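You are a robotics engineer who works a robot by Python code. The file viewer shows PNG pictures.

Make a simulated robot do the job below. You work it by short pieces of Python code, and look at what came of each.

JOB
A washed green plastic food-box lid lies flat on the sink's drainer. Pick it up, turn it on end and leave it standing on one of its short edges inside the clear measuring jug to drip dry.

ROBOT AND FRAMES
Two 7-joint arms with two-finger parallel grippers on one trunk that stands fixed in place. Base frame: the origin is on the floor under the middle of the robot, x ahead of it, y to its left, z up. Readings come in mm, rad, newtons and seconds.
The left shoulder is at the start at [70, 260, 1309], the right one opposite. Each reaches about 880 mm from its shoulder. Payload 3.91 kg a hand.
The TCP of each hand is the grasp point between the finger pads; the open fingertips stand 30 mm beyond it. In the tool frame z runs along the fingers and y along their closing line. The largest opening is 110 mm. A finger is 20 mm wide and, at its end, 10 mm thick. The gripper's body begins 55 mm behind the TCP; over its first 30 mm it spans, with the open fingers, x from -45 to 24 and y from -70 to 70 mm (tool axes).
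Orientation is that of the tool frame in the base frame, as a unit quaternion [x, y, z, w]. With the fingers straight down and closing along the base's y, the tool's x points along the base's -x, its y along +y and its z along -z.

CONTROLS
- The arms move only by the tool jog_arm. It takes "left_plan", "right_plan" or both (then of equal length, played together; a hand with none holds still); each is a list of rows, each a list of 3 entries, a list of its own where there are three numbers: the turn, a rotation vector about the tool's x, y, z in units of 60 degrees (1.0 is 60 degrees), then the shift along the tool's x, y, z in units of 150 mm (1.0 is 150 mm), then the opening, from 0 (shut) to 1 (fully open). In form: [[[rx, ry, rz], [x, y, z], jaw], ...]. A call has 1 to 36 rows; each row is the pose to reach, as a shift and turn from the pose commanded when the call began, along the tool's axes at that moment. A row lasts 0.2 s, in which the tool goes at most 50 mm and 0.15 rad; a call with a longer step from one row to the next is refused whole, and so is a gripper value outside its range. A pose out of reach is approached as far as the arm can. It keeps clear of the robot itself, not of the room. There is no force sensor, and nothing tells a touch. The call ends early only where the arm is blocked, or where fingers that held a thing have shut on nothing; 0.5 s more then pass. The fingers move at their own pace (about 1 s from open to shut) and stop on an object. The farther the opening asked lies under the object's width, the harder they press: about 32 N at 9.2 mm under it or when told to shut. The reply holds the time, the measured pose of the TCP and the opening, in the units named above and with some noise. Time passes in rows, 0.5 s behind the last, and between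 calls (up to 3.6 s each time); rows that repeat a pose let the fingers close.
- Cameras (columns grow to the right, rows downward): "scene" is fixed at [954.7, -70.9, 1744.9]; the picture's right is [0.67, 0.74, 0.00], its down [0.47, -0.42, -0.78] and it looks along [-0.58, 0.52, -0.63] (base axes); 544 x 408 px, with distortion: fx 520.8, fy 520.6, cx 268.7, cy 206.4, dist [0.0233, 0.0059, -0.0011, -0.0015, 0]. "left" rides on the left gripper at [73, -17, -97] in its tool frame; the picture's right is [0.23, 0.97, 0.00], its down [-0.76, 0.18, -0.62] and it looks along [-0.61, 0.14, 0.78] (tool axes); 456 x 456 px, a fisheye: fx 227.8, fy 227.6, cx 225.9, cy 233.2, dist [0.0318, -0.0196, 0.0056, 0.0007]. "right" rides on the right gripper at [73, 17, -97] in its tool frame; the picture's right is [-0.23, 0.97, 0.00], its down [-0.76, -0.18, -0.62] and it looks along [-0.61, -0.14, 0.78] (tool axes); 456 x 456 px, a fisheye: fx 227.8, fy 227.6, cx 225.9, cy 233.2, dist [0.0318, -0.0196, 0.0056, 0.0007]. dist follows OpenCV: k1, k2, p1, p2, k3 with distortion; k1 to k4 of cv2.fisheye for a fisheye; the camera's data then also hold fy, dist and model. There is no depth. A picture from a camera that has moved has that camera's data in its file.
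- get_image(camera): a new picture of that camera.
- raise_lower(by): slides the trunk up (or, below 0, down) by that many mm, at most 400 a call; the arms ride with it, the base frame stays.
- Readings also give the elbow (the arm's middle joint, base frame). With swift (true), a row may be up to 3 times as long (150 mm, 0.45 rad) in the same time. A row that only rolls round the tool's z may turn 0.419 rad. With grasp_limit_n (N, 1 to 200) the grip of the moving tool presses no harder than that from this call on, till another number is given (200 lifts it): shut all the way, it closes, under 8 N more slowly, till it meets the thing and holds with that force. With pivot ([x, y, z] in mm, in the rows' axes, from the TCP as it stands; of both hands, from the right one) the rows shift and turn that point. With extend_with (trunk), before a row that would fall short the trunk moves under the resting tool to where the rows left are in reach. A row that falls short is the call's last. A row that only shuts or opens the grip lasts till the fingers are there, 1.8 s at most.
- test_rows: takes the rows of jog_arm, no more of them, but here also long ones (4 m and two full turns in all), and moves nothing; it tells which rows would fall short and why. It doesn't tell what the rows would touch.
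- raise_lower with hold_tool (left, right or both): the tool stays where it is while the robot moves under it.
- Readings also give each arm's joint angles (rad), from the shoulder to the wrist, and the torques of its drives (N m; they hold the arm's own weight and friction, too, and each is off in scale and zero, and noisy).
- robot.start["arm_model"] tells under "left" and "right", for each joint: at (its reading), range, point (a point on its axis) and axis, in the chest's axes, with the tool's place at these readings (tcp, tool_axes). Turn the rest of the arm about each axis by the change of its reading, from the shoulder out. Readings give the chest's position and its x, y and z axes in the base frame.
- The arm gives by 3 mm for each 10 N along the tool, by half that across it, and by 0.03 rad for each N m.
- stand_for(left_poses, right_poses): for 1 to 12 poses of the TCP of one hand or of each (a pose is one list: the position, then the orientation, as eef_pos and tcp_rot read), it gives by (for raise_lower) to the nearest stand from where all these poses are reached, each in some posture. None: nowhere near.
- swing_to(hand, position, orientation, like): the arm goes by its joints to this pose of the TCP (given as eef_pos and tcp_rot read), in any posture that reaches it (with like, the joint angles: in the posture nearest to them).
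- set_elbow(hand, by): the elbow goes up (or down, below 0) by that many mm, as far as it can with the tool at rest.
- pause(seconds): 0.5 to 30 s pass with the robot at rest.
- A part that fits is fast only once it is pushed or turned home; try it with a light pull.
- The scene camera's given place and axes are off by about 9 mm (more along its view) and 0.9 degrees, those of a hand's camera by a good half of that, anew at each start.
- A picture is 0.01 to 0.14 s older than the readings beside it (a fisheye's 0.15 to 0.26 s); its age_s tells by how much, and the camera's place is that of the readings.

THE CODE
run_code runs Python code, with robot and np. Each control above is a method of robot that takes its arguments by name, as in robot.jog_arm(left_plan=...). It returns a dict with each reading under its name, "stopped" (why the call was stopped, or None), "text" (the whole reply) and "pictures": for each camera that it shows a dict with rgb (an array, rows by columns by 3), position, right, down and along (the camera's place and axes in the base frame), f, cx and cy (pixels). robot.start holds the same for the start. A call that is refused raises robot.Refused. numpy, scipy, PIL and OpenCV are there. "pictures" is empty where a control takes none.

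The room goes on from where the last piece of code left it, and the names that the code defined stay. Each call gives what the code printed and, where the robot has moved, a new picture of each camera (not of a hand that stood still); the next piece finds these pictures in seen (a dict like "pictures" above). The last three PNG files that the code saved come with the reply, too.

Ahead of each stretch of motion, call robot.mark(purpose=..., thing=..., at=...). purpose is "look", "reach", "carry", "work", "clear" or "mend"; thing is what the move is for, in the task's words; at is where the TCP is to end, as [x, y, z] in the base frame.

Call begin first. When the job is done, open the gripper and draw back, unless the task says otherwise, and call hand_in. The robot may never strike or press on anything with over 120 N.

Request:
begin()

```text
The code runs in /workdir/runs/start0.
time_s: 0.0
left_eef_pos: [344.9, 399.5, 1284.0]
left_tcp_rot: [0.0, 1.0, 0.0, -0.001]
left_gripper_width: 109.8
left_joint angles: [-0.094, 2.344, 0.429, 2.274, -1.173, 0.73, 2.641]
left_joint torques: [8.53, 12.14, 4.15, -4.75, 0.1, 0.06, 0.09]
left_elbow: [122.0, 523.3, 1577.3]
right_eef_pos: [498.3, 4.2, 1270.8]
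right_tcp_rot: [0.0, 1.0, 0.0, 0.0]
right_gripper_width: 110.0
right_joint angles: [2.204, -0.049, -1.782, 1.41, -1.443, 0.663, 3.004]
right_joint torques: [20.02, 4.69, 5.48, -2.77, 0.14, 0.06, 0.02]
right_elbow: [377.6, -211.1, 1529.2]
trunk travel left (down, up): [-819.0, 121.0]
chest position: [0.4, 0.8, 1308.4]
chest axes: [[1.0, 0.0002, -0.0001], [-0.0002, 1.0, -0.0002], [0.0001, 0.0002, 1.0]]
at 0 s; pictures: scene, right, left
```

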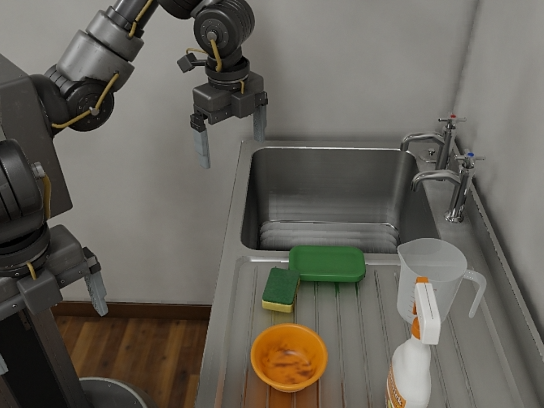

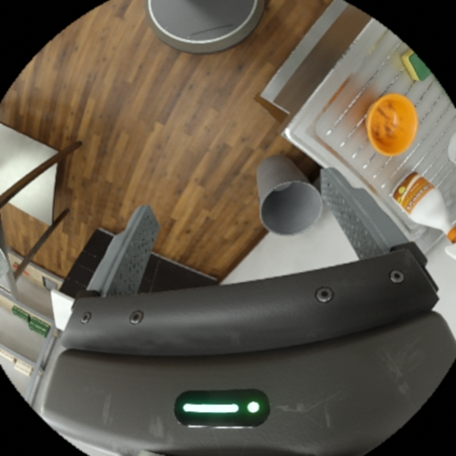

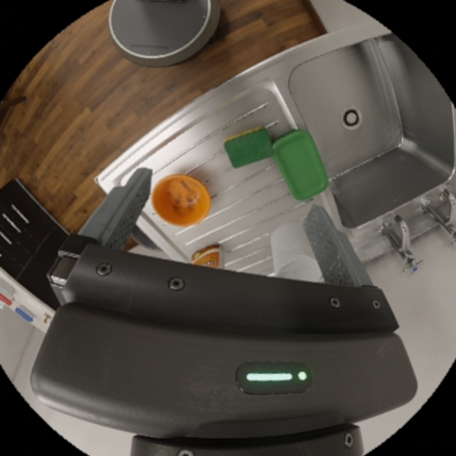

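```python
import cv2, json
from PIL import Image
s=robot.start
print(s.keys())
for k,v in s['pictures'].items():
    print(k,{a:(b if a!='rgb' else b.shape) for a,b in v.items()})
print(json.dumps(s['arm_model'],default=lambda o:np.array(o).tolist()))
def save(img,name,sc=2,box=None):
    if box is not None:
        img=img[box[1]:box[3],box[0]:box[2]]
    Image.fromarray(cv2.resize(img,None,fx=sc,fy=sc,interpolation=cv2.INTER_CUBIC)).save(name)
P0=s['pictures']
save(P0['scene']['rgb'],'a.png',4,(230,190,510,408))
save(P0['left']['rgb'],'b.png',5,(190,90,380,300))
save(P0['scene']['rgb'],'c.png',2)
```

```text
dict_keys(['stopped', 'text', 'time_s', 'left_eef_pos', 'left_tcp_rot', 'left_gripper_width', 'left_joint angles', 'left_joint torques', 'left_elbow', 'right_eef_pos', 'right_tcp_rot', 'right_gripper_width', 'right_joint angles', 'right_joint torques', 'right_elbow', 'trunk travel left (down, up)', 'chest position', 'chest axes', 'pictures', 'arm_model'])
scene {'position': array([ 954.7,  -70.9, 1744.9]), 'right': array([0.6695, 0.7428, 0.    ]), 'down': array([ 0.467 , -0.4209, -0.7777]), 'along': array([-0.5777,  0.5206, -0.6287]), 'f': 520.8, 'cx': 268.7, 'cy': 206.4, 'fy': 520.6, 'dist': array([ 0.0233,  0.0059, -0.0011, -0.0015,  0.    ]), 'model': 'radial', 'age_s': 0.032, 'rgb': (408, 544, 3)}
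right {'position': array([ 424.8,   21.5, 1367.4]), 'right': array([ 0.2252,  0.9743, -0.0017]), 'down': array([ 0.7619, -0.175 ,  0.6237]), 'along': array([ 0.6073, -0.1419, -0.7817]), 'f': 227.8, 'cx': 225.9, 'cy': 233.2, 'fy': 227.6, 'dist': array([ 0.0318, -0.0196,  0.0056,  0.0007]), 'model': 'fisheye', 'age_s': 0.224, 'rgb': (456, 456, 3)}
left {'position': array([ 271.4,  383.1, 1380.1]), 'right': array([-2.269e-01,  9.739e-01,  1.000e-04]), 'down': array([0.7611, 0.1773, 0.6239]), 'along': array([ 0.6076,  0.1416, -0.7815]), 'f': 227.8, 'cx': 225.9, 'cy': 233.2, 'fy': 227.6, 'dist': array([ 0.0318, -0.0196,  0.0056,  0.0007]), 'model': 'fisheye', 'age_s': 0.191, 'rgb': (456, 456, 3)}
{"left": {"at": [-0.09442, 2.34328, 0.42935, 2.27381, -1.17373, 0.72885, 2.64016], "range": [[-1.15192, 2.96706], [-0.40143, 2.56563], [-2.56563, 2.56563], [0.03491, 2.51327], [-1.46608, 1.46608], [-2.00713, 2.00713], [-3.00197, 3.00197]], "point": [[69.8, 187.5, 0.1], [69.8, 259.9, 0.1], [77.3, 341.2, 79.0], [123.6, 521.8, 269.7], [299.2, 374.0, 223.5], [344.6, 398.9, 165.7], [344.6, 398.9, 110.7]], "axis": [[0.0, -1.0, -0.0002], [0.9956, 0.0, -0.0941], [-0.0657, -0.716, -0.695], [0.3532, 0.6347, -0.6873], [-0.6535, -0.3583, -0.6667], [-0.4808, 0.8769, 0.0], [-0.0008, -0.0004, 1.0]], "slides": [false, false, false, false, false, false, false], "tcp": [344.7, 399.0, -24.3], "tool_axes": [[-1.0, -0.0001, -0.0008], [-0.0001, 1.0, 0.0004], [0.0008, 0.0004, -1.0]]}, "right": {"at": [2.20453, -0.04904, -1.78163, 1.4104, -1.44374, 0.6627, 3.00424], "range": [[-1.15192, 2.96706], [-0.40143, 2.56563], [-2.56563, 2.56563], [0.03491, 2.51327], [-1.46608, 1.46608], [-2.00713, 2.00713], [-3.00197, 3.00197]], "point": [[69.8, -188.1, 0.0], [69.8, -260.4, 0.0], [161.2, -254.9, 67.2], [377.0, -211.7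, 217.8], [450.6, 10.6, 213.7], [497.8, 4.1, 152.6], [497.9, 4.1, 97.6]], "axis": [[0.0, -1.0, -0.0002], [0.5923, 0.0002, -0.8057], [0.8047, 0.0488, 0.5916], [-0.5875, 0.2088, 0.7818], [0.7808, -0.1078, 0.6154], [0.1366, 0.9906, 0.0001], [0.0003, 0.0001, -1.0]], "slides": [false, false, false, false, false, false, false], "tcp": [497.9, 4.1, -37.4], "tool_axes": [[-1.0, -0.0003, -0.0003], [-0.0003, 1.0, 0.0001], [0.0003, 0.0001, -1.0]]}}
at 0 s; pictures: a.png, b.png, c.png
```

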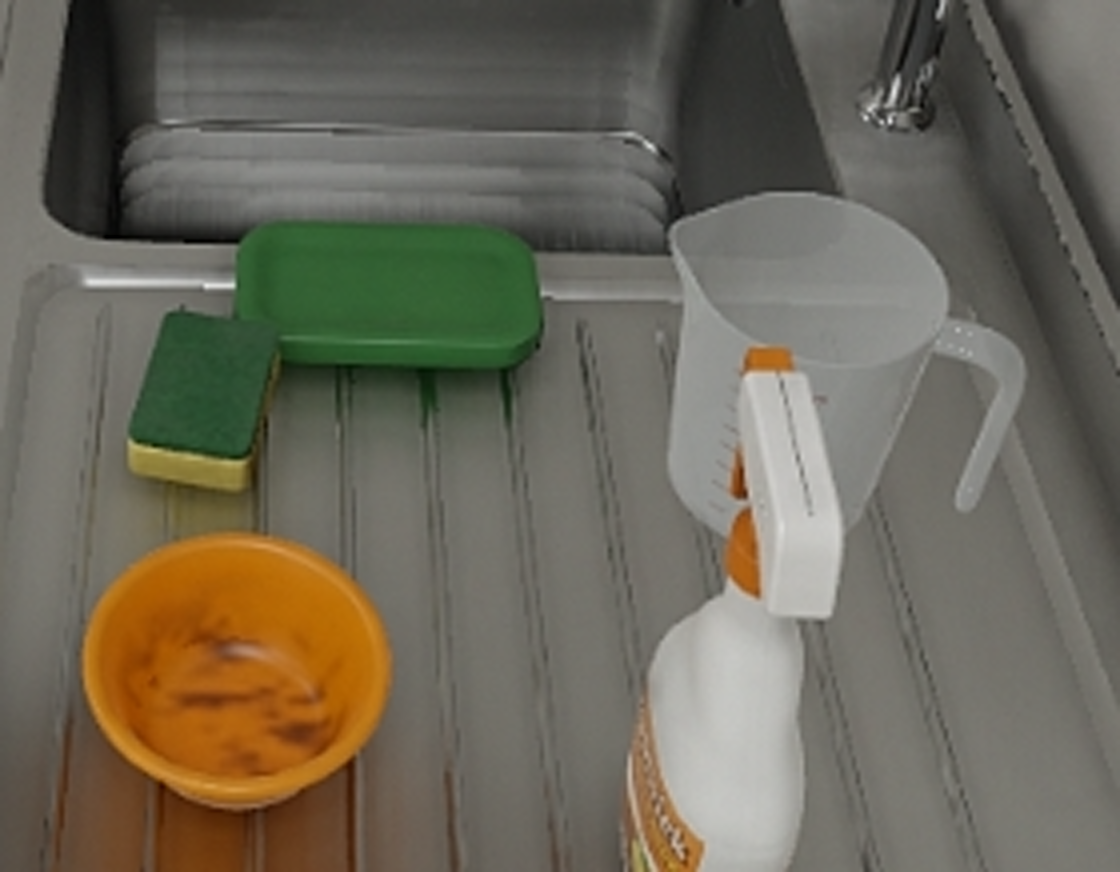

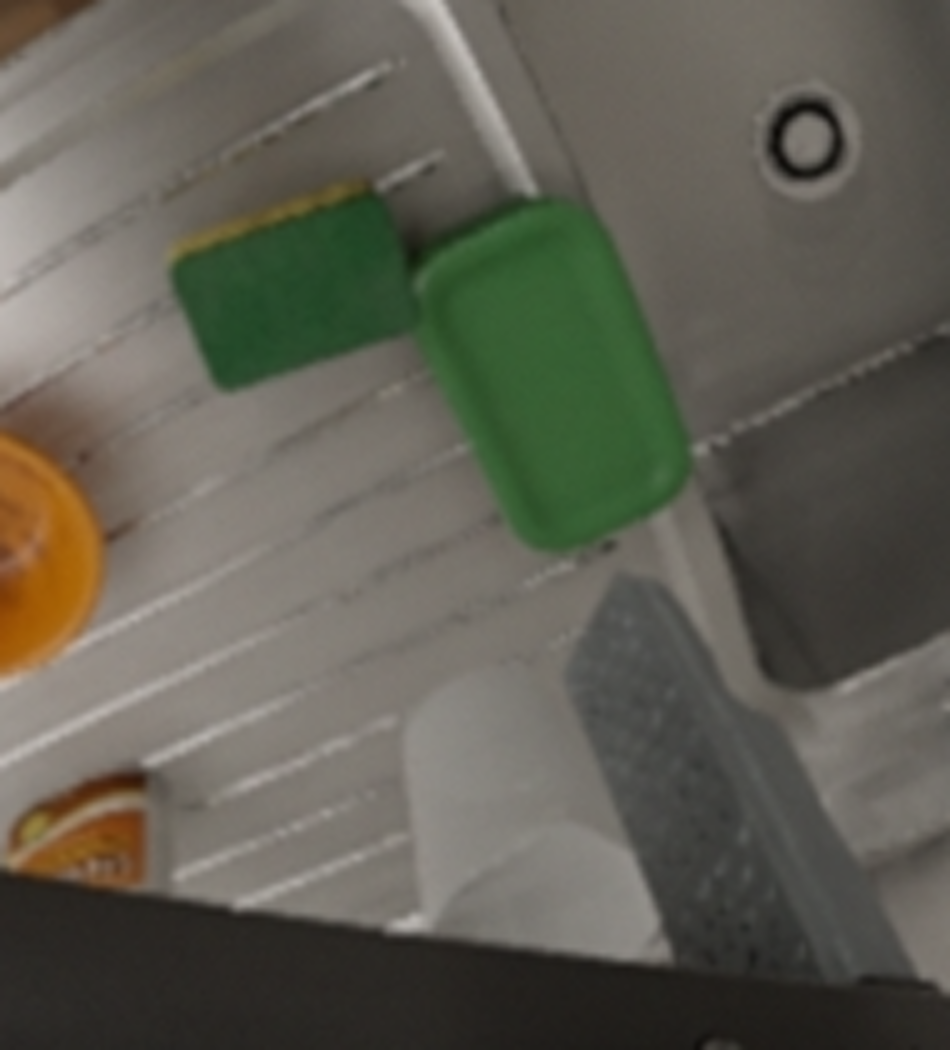

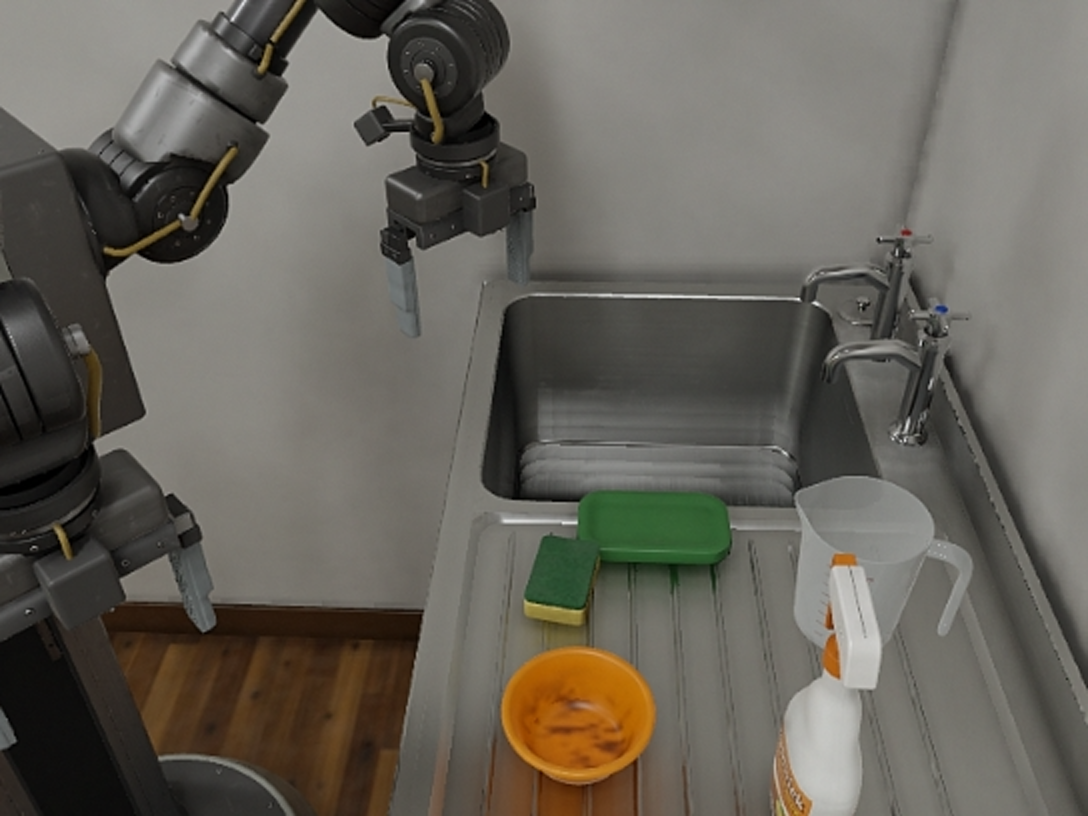

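```python
from scipy.spatial.transform import Rotation as Rot
from scipy.optimize import least_squares
def ray(c,uv):
    K=np.array([[c['f'],0,c['cx']],[0,c['fy'],c['cy']],[0,0,1]])
    p=np.array(uv,float).reshape(-1,1,2)
    if c['model']=='fisheye': n=cv2.fisheye.undistortPoints(p,K,np.array(c['dist'],float))
    else: n=cv2.undistortPoints(p,K,np.array(c['dist'],float))
    n=n.reshape(-1,2)
    d=n[:,:1]*c['right']+n[:,1:]*c['down']+c['along']
    d/=np.linalg.norm(d,axis=1,keepdims=True)
    return d[0] if len(d)==1 else d
def proj(c,X):
    X=np.array(X,float).reshape(-1,3)-c['position']
    q=np.stack([X@c['right'],X@c['down'],X@c['along']],1)
    if c['model']=='fisheye':
        r=np.hypot(q[:,0],q[:,1]);th=np.arctan2(r,q[:,2]);k=c['dist']
        td=th*(1+k[0]*th**2+k[1]*th**4+k[2]*th**6+k[3]*th**8)
        return np.stack([c['f']*td*q[:,0]/r+c['cx'],c['fy']*td*q[:,1]/r+c['cy']],1)
    K=np.array([[c['f'],0,c['cx']],[0,c['fy'],c['cy']],[0,0,1]])
    return cv2.projectPoints(q,np.zeros(3),np.zeros(3),K,np.array(c['dist'],float))[0].reshape(-1,2)
def onz(c,uv,z):
    d=np.atleast_2d(ray(c,uv)); t=(z-c['position'][2])/d[:,2]
    return (c['position']+d*t[:,None]).squeeze()
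def tri(*obs):
    A=np.zeros((3,3));b=np.zeros(3)
    for c,uv in obs:
        d=ray(c,uv);M=np.eye(3)-np.outer(d,d);A+=M;b+=M@c['position']
    X=np.linalg.solve(A,b)
    return X.round(1),[round(float(np.linalg.norm(np.cross(X-c['position'],ray(c,uv)))),1) for c,uv in obs]
def avg(cam,n=6):
    ims=[robot.get_image(camera=cam)['pictures'][cam] for i in range(n)]
    c=dict(ims[-1]); c['rgb']=np.mean([i['rgb'].astype(float) for i in ims],0).round().astype(np.uint8)
    for k in ['position','right','down','along']: c[k]=np.mean([i[k] for i in ims],0)
    return c
def grid(c,name,box,sc,step=10,pts=None,gain=1.0):
    img=c['rgb'][box[1]:box[3],box[0]:box[2]]
    img=np.clip(img.astype(float)*gain,0,255).astype(np.uint8)
    im=cv2.resize(img,None,fx=sc,fy=sc,interpolation=cv2.INTER_CUBIC)
    f=lambda u,v:(int(round((u-box[0]+.5)*sc-.5)),int(round((v-box[1]+.5)*sc-.5)))
    for u in range(-(-box[0]//step)*step,box[2],step):
        x=f(u,0)[0]; cv2.line(im,(x,0),(x,8),(255,255,0),1); cv2.putText(im,str(u),(x-12,20),0,0.4,(255,255,0),1)
        for v in range(-(-box[1]//step)*step,box[3],step): cv2.circle(im,f(u,v),1,(255,255,0),-1)
    for v in range(-(-box[1]//step)*step,box[3],step):
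        y=f(0,v)[1]; cv2.line(im,(0,y),(8,y),(255,255,0),1); cv2.putText(im,str(v),(10,y+4),0,0.4,(255,255,0),1)
    if pts is not None:
        for p in pts: cv2.circle(im,f(*p),1,(255,0,0),-1)
    Image.fromarray(im).save(name)
S0=avg('scene');L0=avg('left');R0=avg('right')
grid(S0,'a.png',(250,230,380,325),8,gain=1.3)
grid(L0,'b.png',(215,110,345,215),8,gain=1.2)
grid(S0,'c.png',(385,225,500,345),8,gain=1.3)
```

```text
at 0 s; pictures: a.png, b.png, c.png
```

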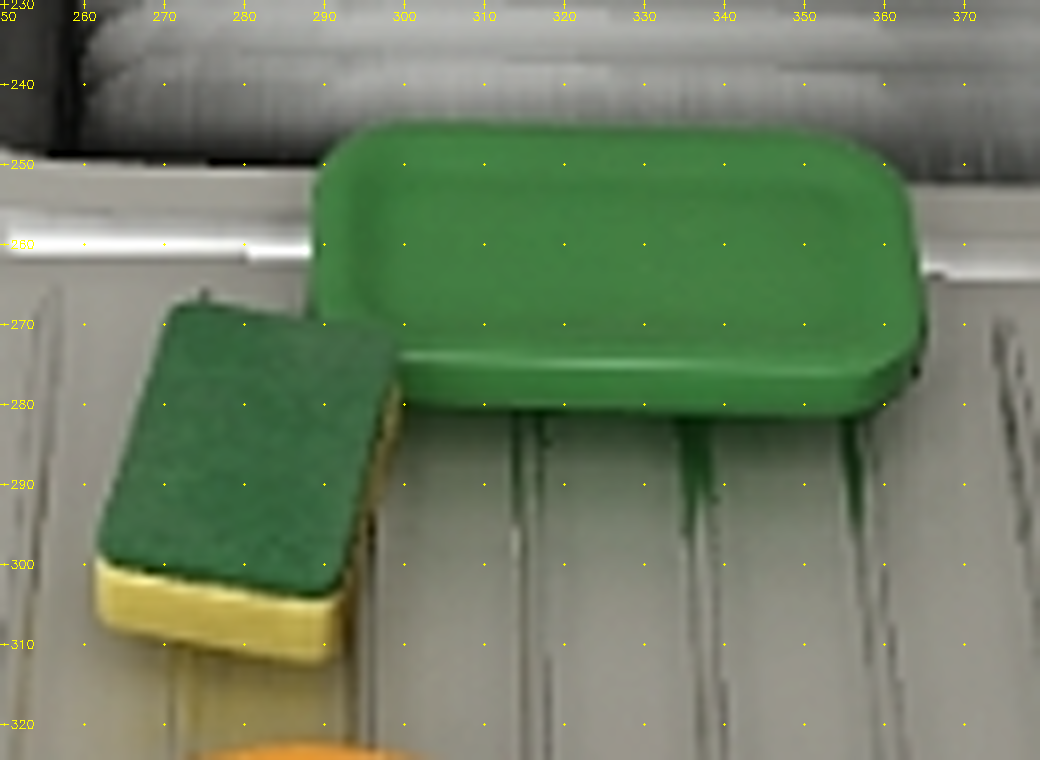

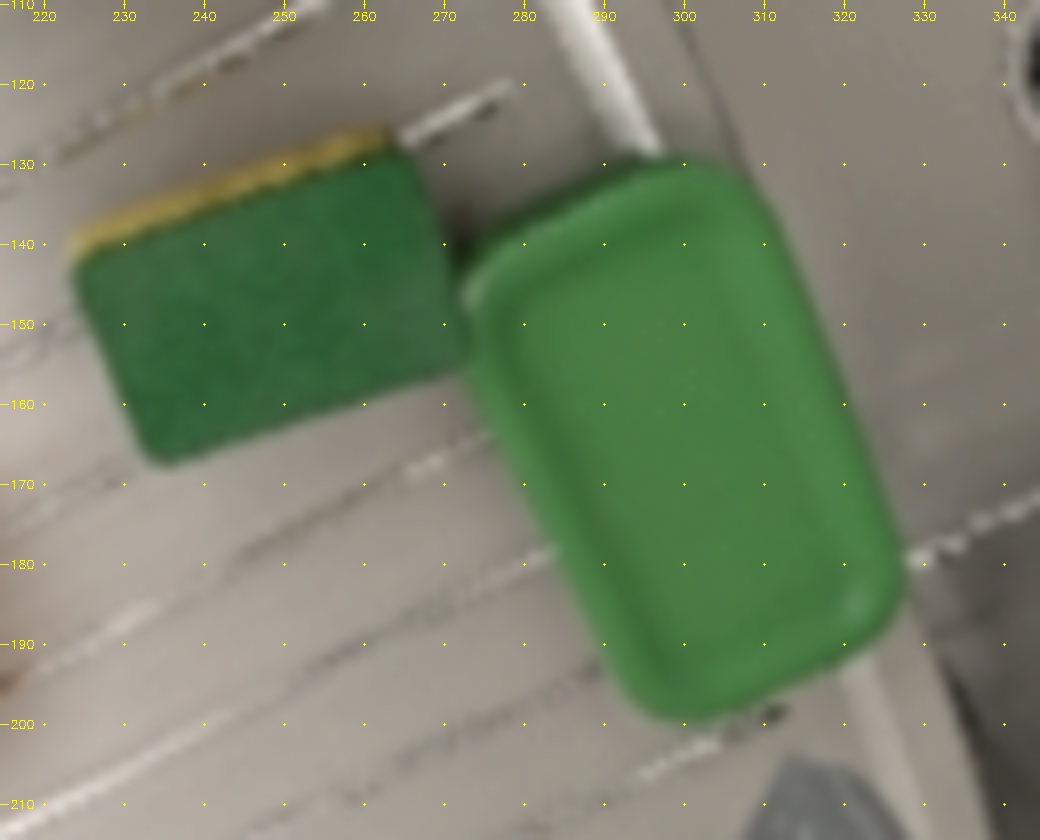

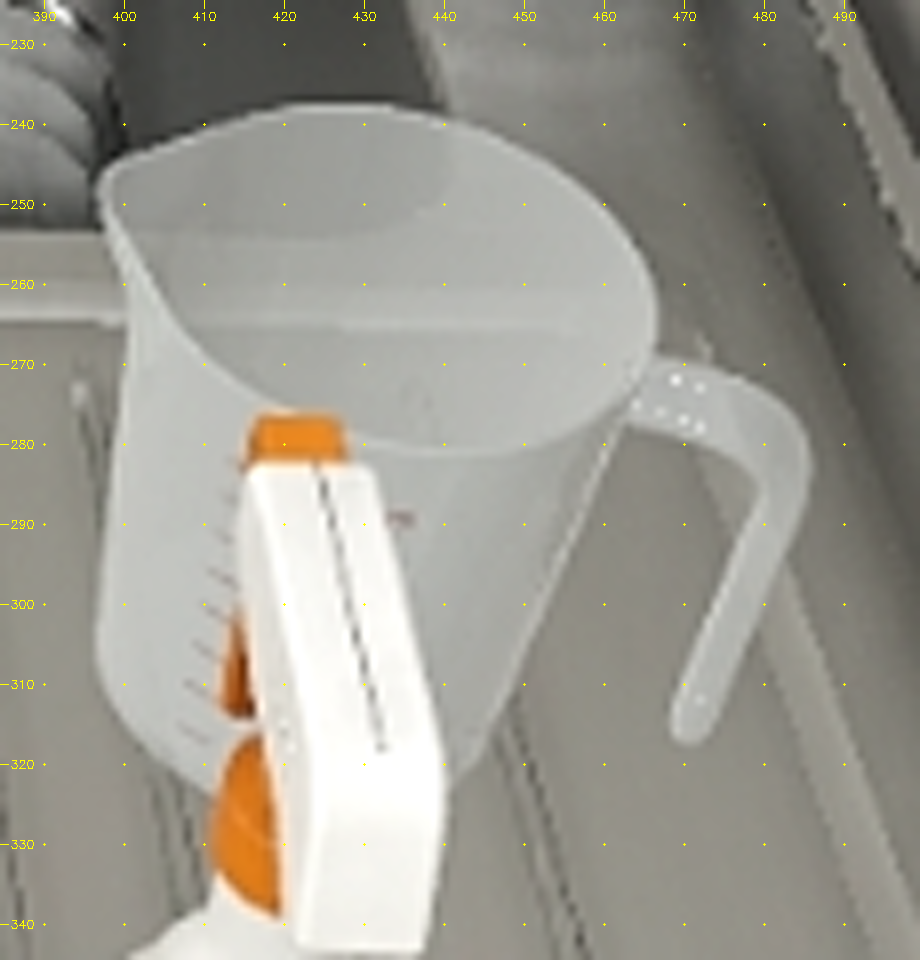

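```python
for a,b in [((270.5,266.7),(265.3,127)),((300.3,271.5),(275,155)),((292.2,305),(233,169)),((261,299.2),(222.7,142.3))]:
    print('sponge',tri((S0,a),(L0,b)))
# lid virtual top corners
for a,b in [((289.5,244.3),(306.5,125)),((361.5,246),(331,187.5)),((366,276),(295.5,204)),((288,273.7),(268.5,144))]:
    print('lid',tri((S0,a),(L0,b)))
print('bowl',tri((S0,(289.3,357)),(L0,(181,199.5))),tri((S0,(289.3,357)),(R0,(393,124.5))),tri((L0,(181,199.5)),(R0,(393,124.5))))
grid(L0,'a.png',(255,195,355,295),9,gain=1.2)
grid(R0,'b.png',(340,30,456,270),4,gain=1.0)
grid(S0,'c.png',(170,40,290,180),7,gain=1.4)
print(proj(S0,[[344.9,399.5-60,1254],[344.9,399.5+60,1254],[498.3,4.2+60,1240.8],[498.3,4.2-60,1240.8]]))
print(proj(L0,[[344.9-10,399.5-55,1254],[344.9+10,399.5-55,1254],[344.9-10,399.5+55,1254],[344.9+10,399.5+55,1254]]))
```

```text
sponge (array([348.4, 482.7, 908.4]), [1.4, 1.4])
sponge (array([402.6, 522.2, 907.4]), [1.1, 1.1])
sponge (array([458.6, 442.5, 906. ]), [0.5, 0.5])
sponge (array([403.3, 406. , 905.3]), [1.3, 1.3])
lid (array([318.8, 568.9, 901.8]), [0.5, 0.5])
lid (array([440. , 686. , 907.8]), [1.0, 1.0])
lid (array([509.2, 616.6, 908.4]), [0.9, 0.9])
lid (array([384.3, 502.5, 899.9]), [1.2, 1.2])
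bowl (array([553.3, 341.4, 922.2]), [0.6, 0.6]) (array([552.5, 348.5, 932.1]), [10.7, 10.7]) (array([541.5, 344.7, 949.5]), [4.8, 4.8])
[[207.03480324 161.25423499]
 [260.74276838 136.19368384]
 [103.78970272 304.29438196]
 [  5.49584952 360.28462456]]
[[141.64461539 173.01318702]
 [140.74460499 200.15288466]
 [307.47817842 207.04736804]
 [296.08890048 229.78537561]]
at 0 s; pictures: a.png, b.png, c.png
```

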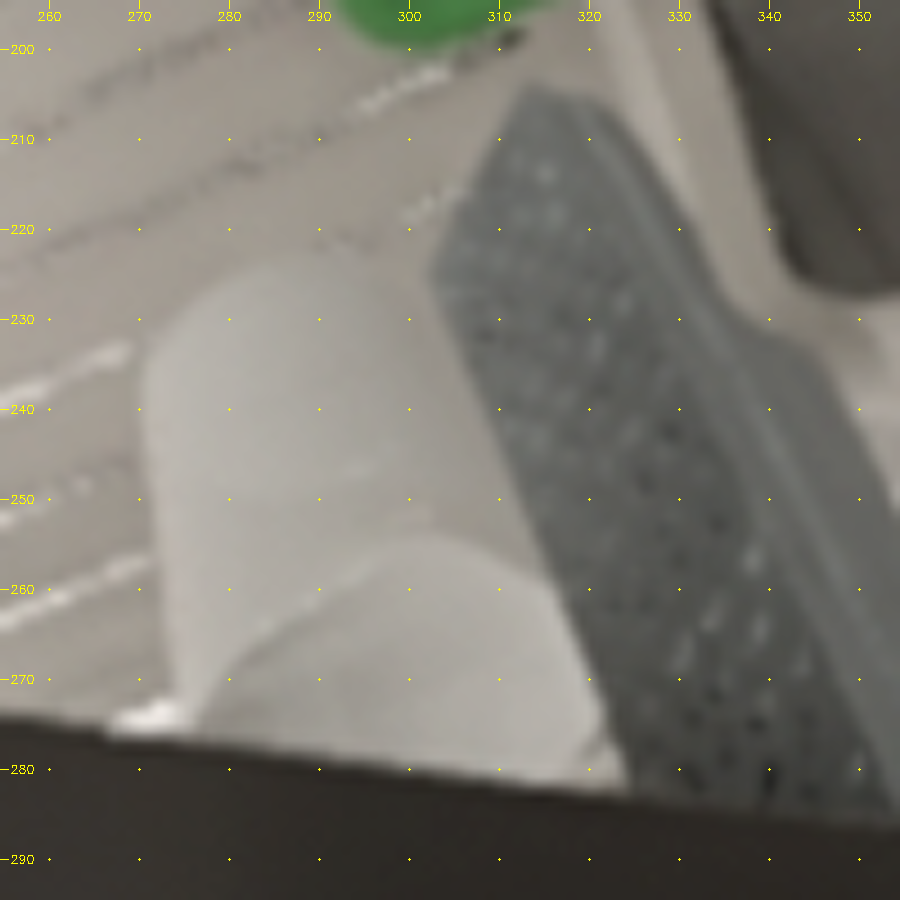

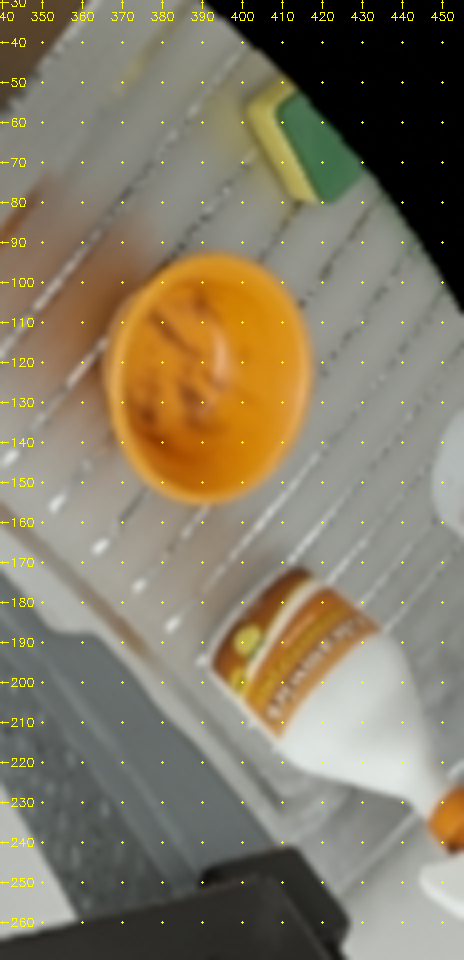

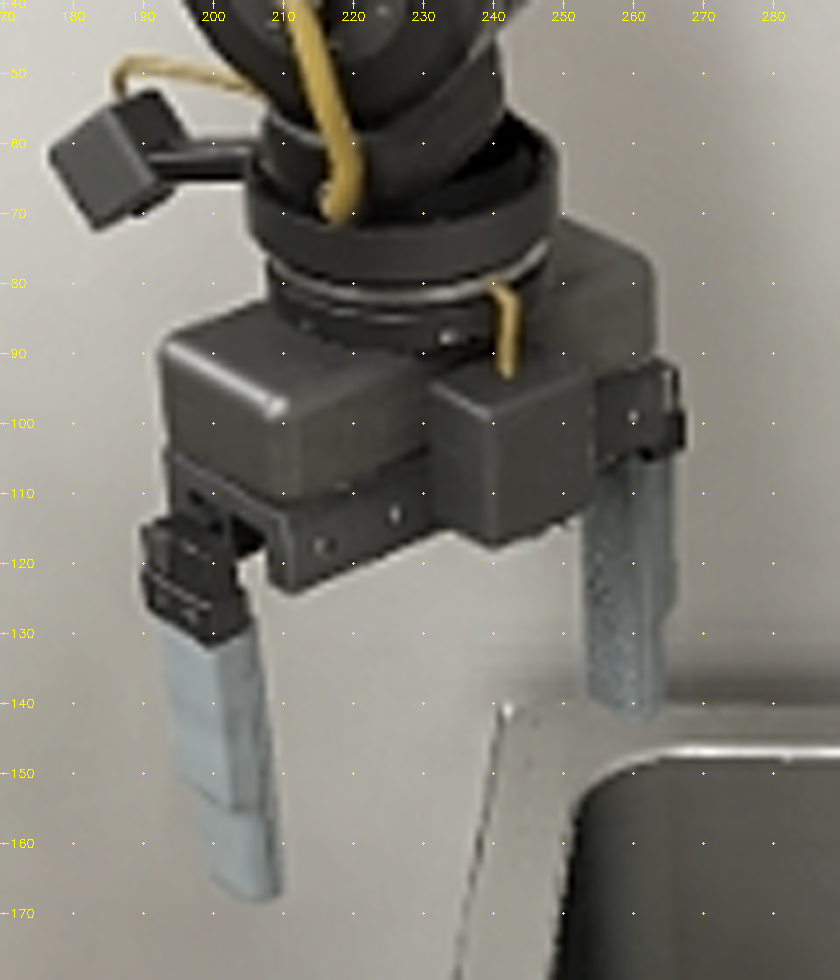

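```python
print('spout',tri((S0,(397,248)),(L0,(302,254))))
rim=[(420,238),(430,237.5),(440,239),(450,243),(460,250.5),(465,257),(466.6,264),(465,270.5),(460,276.3),(450,281),(440,281.5),(430,280),(420,275.5),(410,268)]
def circ(P):
    r=least_squares(lambda p:np.hypot(P[:,0]-p[0],P[:,1]-p[1])-p[2],[*P[:,:2].mean(0),50]);return r.x.round(1),np.abs(r.fun).max().round(1)
for z in (1000,1010,1020,1030): print(z,circ(onz(S0,rim,z)))
botS=[(396.5,305),(397.5,310),(401,316),(406,321),(411,324),(441,322),(444,318)]
botL=[(270.5,236),(272,231),(276,227.5),(281,224.5),(287,222.8),(293,222.7)]
for z in (870,880,885,890,900): print(z,circ(onz(S0,botS,z)),circ(onz(L0,botL,z)),circ(np.vstack([onz(S0,botS,z),onz(L0,botL,z)])))
# sponge bottom
def zbelow(c,X,uv):
    d=ray(c,uv);t=((np.array(X[:2])-c['position'][:2])@d[:2])/(d[:2]@d[:2]);return c['position']+t*d
print(zbelow(S0,onz(S0,(280,303),906),(280,311.3)))
print(zbelow(S0,onz(S0,(330,274.5),904),(330,281.3)))
print('sink corner far', onz(S0,(242,140),890))
grid(L0,'a.png',(80,20,456,300),3,step=20)
grid(S0,'b.png',(190,100,544,408),3,step=20,gain=1.3)
```

```text
spout (array([ 564.7,  625.1, 1027.5]), [0.2, 0.2])
1000 (array([619. , 683. ,  62.6]), np.float64(1.2))
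1010 (array([623.5, 672.9,  61.8]), np.float64(1.2))
1020 (array([628. , 662.8,  61. ]), np.float64(1.2))
1030 (array([632.5, 652.7,  60.1]), np.float64(1.2))
870 (array([628.5, 661.9,  50.3]), np.float64(0.4)) (array([639.3, 654.9,  51.4]), np.float64(1.4)) (array([633.6, 654.6,  47.3]), np.float64(5.0))
880 (array([632.2, 653.5,  49.7]), np.float64(0.4)) (array([632.1, 649.6,  50.4]), np.float64(1.4)) (array([631.8, 652.1,  50.3]), np.float64(3.9))
885 (array([634.1, 649.3,  49.4]), np.float64(0.4)) (array([628.5, 646.9,  49.9]), np.float64(1.4)) (array([630.9, 651.2,  52.3]), np.float64(4.0))
890 (array([635.9, 645.2,  49.1]), np.float64(0.4)) (array([624.9, 644.2,  49.4]), np.float64(1.4)) (array([630. , 650.6,  54.6]), np.float64(6.1))
900 (array([639.7, 636.8,  48.5]), np.float64(0.3)) (array([617.7, 638.9,  48.3]), np.float64(1.3)) (array([628.3, 650. ,  60.1]), np.float64(9.5))
[437.82253262 427.13762453 879.47097124]
[451.98182143 566.69336575 882.41637788]
sink corner far [-129.19950155  794.63764756  890.        ]
at 0 s; pictures: a.png, b.png
```

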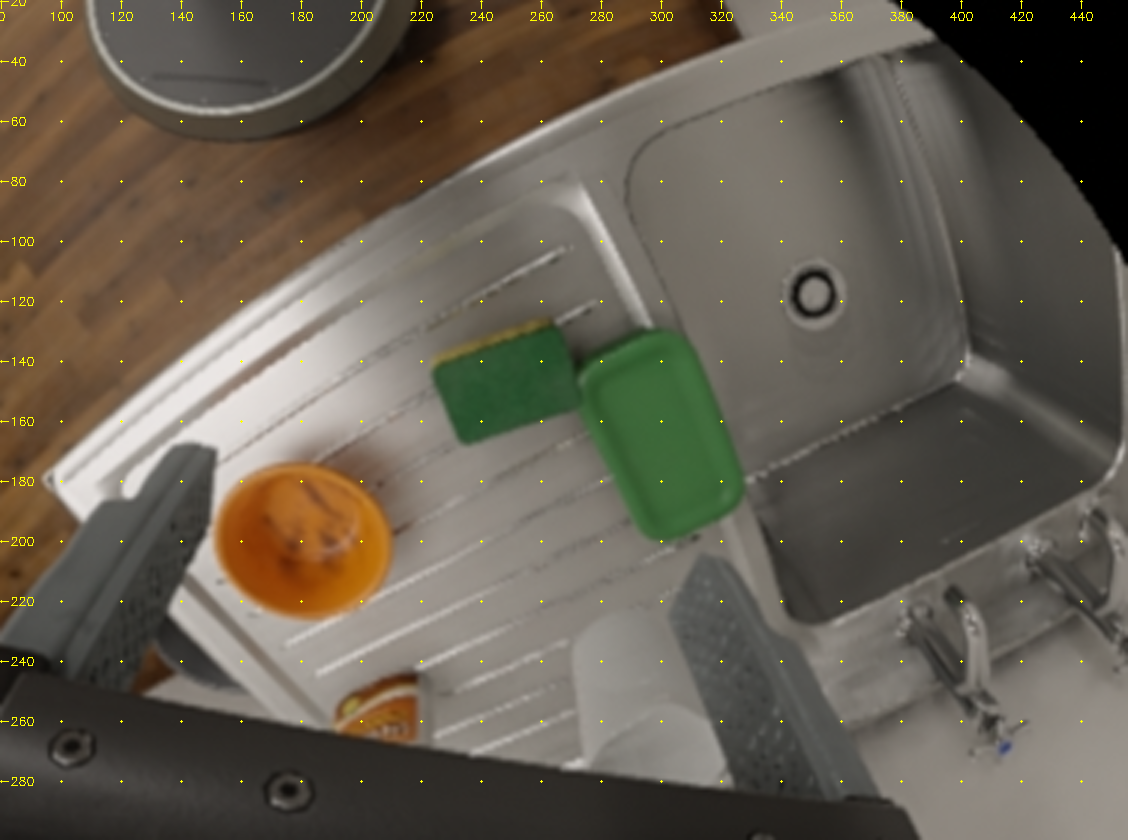

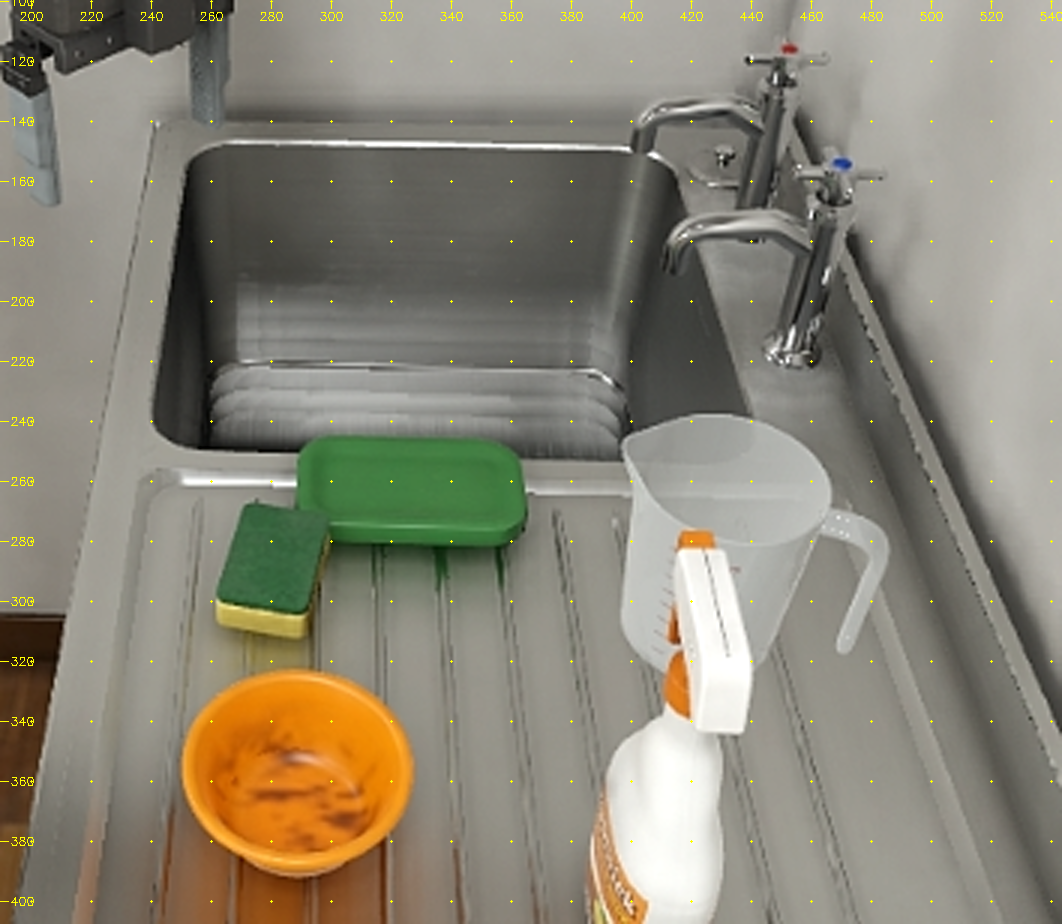

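```python
print('tap blue',tri((S0,(470,154)),(L0,(414.5,268.5))))
print('tap spout',tri((S0,(414,187)),(L0,(397,218))))
print('bottle collar',tri((S0,(420,328)),(R0,(455,236))))
print('bottle base',onz(L0,[(192,254),(205,247),(219,244)],880), onz(R0,[(392,195),(413,171)],880))
print('basin edge',onz(S0,[(270,250),(380,253)],885))
def Rtool(head,pitch):
    # head: heading (deg) ; pitch: angle of tool z from straight down toward heading (90 = level)
    h=np.array([np.cos(np.radians(head)),np.sin(np.radians(head)),0]);p=np.radians(pitch);Z=np.array([0,0,1.])
    z=np.sin(p)*h-np.cos(p)*Z; x=np.cos(p)*h+np.sin(p)*Z
    return Rot.from_matrix(np.stack([x,np.cross(z,x),z],1))
def pose(p,R): return [*map(float,p),*map(float,R.as_quat())]
def rows(p0,R0,seq):
    return [[((R0.inv()*R).as_rotvec()/np.radians(60)).tolist(),(R0.inv().apply(np.array(p)-p0)/150).tolist(),float(j)] for p,R,j in seq]
pc=np.array(s['left_eef_pos']);Rc=Rot.from_quat(s['left_tcp_rot'])
for hd in (20,35,55):
    h=np.array([np.cos(np.radians(hd)),np.sin(np.radians(hd)),0])
    J=np.array([632,652,1045.])-22*h
    seq=[([458,637,1050],Rtool(44,-10),1),([458,637,914],Rtool(44,-10),1),([440,620,1100],Rtool(44,-10),1),([480,620,1200],Rtool((44+hd)/2,35),1),(J+[0,0,170],Rtool(hd,80),1),(J,Rtool(hd,80),1)]
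    print(hd,robot.test_rows(left_plan=rows(pc,Rc,seq))['text'])
    print(robot.stand_for(left_poses=[pose(p,R) for p,R,j in seq])['text'])
```

```text
tap blue (array([ 512. ,  954.9, 1076.7]), [2.5, 2.5])
tap spout (array([434. , 876.2, 979.4]), [0.9, 0.9])
bottle collar (array([ 734.8,  437.6, 1115. ]), [10.7, 10.7])
bottle base [[763.15347043 391.16390034 880.        ]
 [725.27180763 425.27792157 880.        ]
 [704.16085195 463.24550433 880.        ]] [[773.5022922  427.74094787 880.        ]
 [703.32378065 494.676928   880.        ]]
basin edge [[289.29358861 532.913465   885.        ]
 [470.99786876 719.20769269 885.        ]]
20 left hand would fall short: row 2, 6 (row 2: joint 1 at its end (1 is at the shoulder); short by 48.0 mm and 0.0 rad; another posture of the arm reaches the last pose; with extend_with the robot looks for a place from which the rows are in reach)
by: -100.0
35 left hand would fall short: row 2, 6 (row 2: joint 1 at its end (1 is at the shoulder); short by 48.0 mm and 0.0 rad; another posture of the arm reaches the last pose; with extend_with the robot looks for a place from which the rows are in reach)
by: -100.0
55 left hand would fall short: row 2, 6 (row 2: joint 1 at its end (1 is at the shoulder); short by 48.0 mm and 0.0 rad; another posture of the arm reaches the last pose; with extend_with the robot looks for a place from which the rows are in reach)
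by: -100.0
at 0 s; pictures: scene
```

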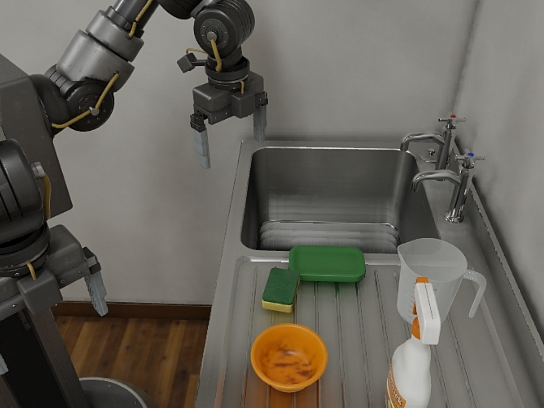

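```python
AM=s['arm_model']['left'];at=np.array(AM['at']);RG=np.array(AM['range']);PT=np.array(AM['point']);AX=np.array(AM['axis']);AX/=np.linalg.norm(AX,axis=1,keepdims=True)
T0=np.array(AM['tcp']);TA=np.array(AM['tool_axes']).T
def fk(q,chest):
    R=np.eye(3);t=np.zeros(3);pts=[]
    for i in range(7):
        pts.append(R@PT[i]+t+chest)
        Ri=Rot.from_rotvec(AX[i]*(q[i]-at[i])).as_matrix()
        t=R@(PT[i]-Ri@PT[i])+t;R=R@Ri
    return R@T0+t+chest,Rot.from_matrix(R@TA),np.array(pts)
def ik(p,R,q0,chest,w=1.0,wm=0.0):
    mid=RG.mean(1);hw=(RG[:,1]-RG[:,0])/2
    def f(q):
        a,B,_=fk(q,chest);return np.r_[a-p,300*(B*R.inv()).as_rotvec(),w*(q-q0),wm*((q-mid)/hw)**3]
    r=least_squares(f,np.clip(q0,RG[:,0]+.02,RG[:,1]-.02),bounds=(RG[:,0]+.01,RG[:,1]-.01))
    return r.x,np.linalg.norm(r.fun[:6])
ch0=np.array(s['chest position']);q0=np.array(s['left_joint angles'])
np.set_printoptions(precision=2,suppress=True,linewidth=150)
hd=50;h=np.array([np.cos(np.radians(hd)),np.sin(np.radians(hd)),0]);J=np.array([632,652,1045.])-22*h
seq=[([458,637,1050],Rtool(44,-10),1),([458,637,914],Rtool(44,-10),1),([440,620,1100],Rtool(44,-10),1),([480,620,1200],Rtool((44+hd)/2,35),1),(J+[0,0,170],Rtool(hd,80),1),(J,Rtool(hd,80),1)]
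for dz in (0,-100,-150,-200):
    print('dz',dz);q=q0.copy();q[6]-=2.3
    for p,R,j in seq:
        q,e=ik(np.array(p,float),R,q,ch0+[0,0,dz],w=1,wm=1)
        print(q,round(e,1),fk(q,ch0+[0,0,dz])[2][3].round())
    # same rows as seen from a lowered trunk
    print(robot.test_rows(left_plan=rows(pc,Rc,[(np.array(p)-[0,0,dz],R,j) for p,R,j in seq]))['text'])
```

```text
dz 0
[-0.94  2.28  0.03  1.28 -0.73  0.8  -0.44] 0.0 [ 288.  547. 1431.]
[-1.14  2.28 -0.07  1.36 -0.29  0.6  -0.2 ] 37.8 [ 306.  549. 1382.]
[-0.73  2.35 -0.16  1.45 -0.63  0.82 -0.34] 0.0 [ 268.  532. 1485.]
[-0.32  2.3  -0.06  1.93 -0.82 -0.12 -0.1 ] 0.0 [ 178.  543. 1538.]
[-0.89  2.39  0.31  1.7  -0.94 -1.01  0.16] 0.0 [ 308.  513. 1462.]
[-1.14  2.39  0.16  1.66 -0.53 -1.1   0.1 ] 49.9 [ 338.  515. 1397.]
left hand would fall short: row 2, 6 (row 2: joint 1 at its end (1 is at the shoulder); short by 48.0 mm and 0.0 rad; another posture of the arm reaches the last pose; with extend_with the robot looks for a place from which the rows are in reach)
dz -100
[-0.73  2.38 -0.09  1.28 -0.84  0.96 -0.52] 0.0 [ 274.  525. 1390.]
[-1.03  2.27  0.07  1.26 -0.66  0.76 -0.41] 0.0 [ 296.  550. 1307.]
[-0.57  2.41 -0.12  1.37 -0.94  0.97 -0.55] 0.0 [ 248.  516. 1426.]
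[-0.17  2.36  0.03  1.82 -1.    0.1  -0.2 ] 0.0 [ 146.  527. 1468.]
[-0.66  2.4   0.3   1.71 -0.97 -0.85  0.03] 0.0 [ 268.  510. 1415.]
[-1.1   2.33  0.43  1.64 -0.89 -1.13  0.12] 0.0 [ 323.  527. 1305.]
every row is in reach
dz -150
[-0.66  2.45 -0.18  1.25 -0.84  1.07 -0.54] 0.0 [ 272.  506. 1367.]
[-0.9   2.3  -0.    1.29 -0.72  0.82 -0.44] 0.0 [ 286.  543. 1291.]
[-0.54  2.5  -0.19  1.31 -0.96  1.11 -0.61] 0.0 [ 249.  493. 1400.]
[-0.13  2.43  0.04  1.74 -1.02  0.22 -0.25] 0.0 [ 138.  507. 1439.]
[-0.56  2.42  0.29  1.67 -0.98 -0.76 -0.04] 0.0 [ 250.  504. 1388.]
[-0.97  2.32  0.42  1.69 -0.95 -1.07  0.09] 0.0 [ 305.  530. 1286.]
every row is in reach
dz -200
[-0.62  2.54 -0.29  1.21 -0.78  1.22 -0.54] 0.0 [ 272.  482. 1342.]
[-0.79  2.35 -0.09  1.3  -0.74  0.91 -0.45] 0.0 [ 279.  531. 1274.]
[-0.57  2.56 -0.18  1.15 -1.23  1.23 -0.88] 0.1 [ 264.  475. 1355.]
[-0.12  2.46  0.1   1.62 -1.12  0.32 -0.35] 0.0 [ 136.  496. 1399.]
[-0.49  2.43  0.33  1.62 -1.   -0.67 -0.13] 0.0 [ 234.  500. 1353.]
[-0.84  2.31  0.41  1.71 -0.99 -1.01  0.04] 0.0 [ 286.  532. 1264.]
every row is in reach
at 0 s; pictures: scene
```

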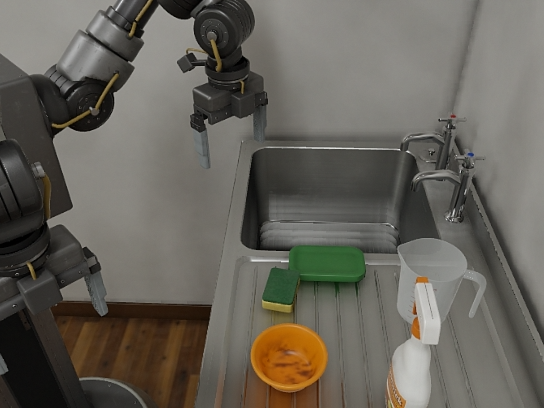

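```python
robot.mark(purpose="reach",thing="green plastic food-box lid",at=[458,637,914])
r=robot.raise_lower(by=-140);print(r['text'])
L1=avg('left');S1=avg('scene')
grid(L1,'a.png',(235,130,385,260),7,gain=1.2)
grid(S1,'b.png',(170,90,290,230),7,gain=1.4)
print(L1['position'])
```

```text
time_s: 2.3
left_eef_pos: [345.3, 399.2, 1145.2]
left_tcp_rot: [0.0, 1.0, 0.0, 0.0]
left_gripper_width: 109.8
left_joint angles: [-0.094, 2.342, 0.431, 2.274, -1.175, 0.728, 2.639]
left_joint torques: [8.14, 11.44, 4.33, -4.63, 0.15, -0.06, 0.12]
left_elbow: [126.0, 520.0, 1439.9]
right_eef_pos: [498.0, 4.2, 1131.9]
right_tcp_rot: [0.0, 1.0, 0.0, 0.0]
right_gripper_width: 110.0
right_joint angles: [2.204, -0.051, -1.78, 1.408, -1.447, 0.661, 3.002]
right_joint torques: [19.36, 5.07, 5.65, -2.14, 0.21, -0.01, 0.09]
right_elbow: [378.2, -209.8, 1387.4]
trunk travel left (down, up): [-679.0, 261.0]
chest position: [0.2, -0.4, 1169.4]
chest axes: [[1.0, 0.0, 0.0002], [0.0, 1.0, -0.0001], [-0.0002, 0.0001, 1.0]]
[ 271.7  384.4 1241.3]
at 2 s; pictures: scene, right, left, a.png, b.png
```

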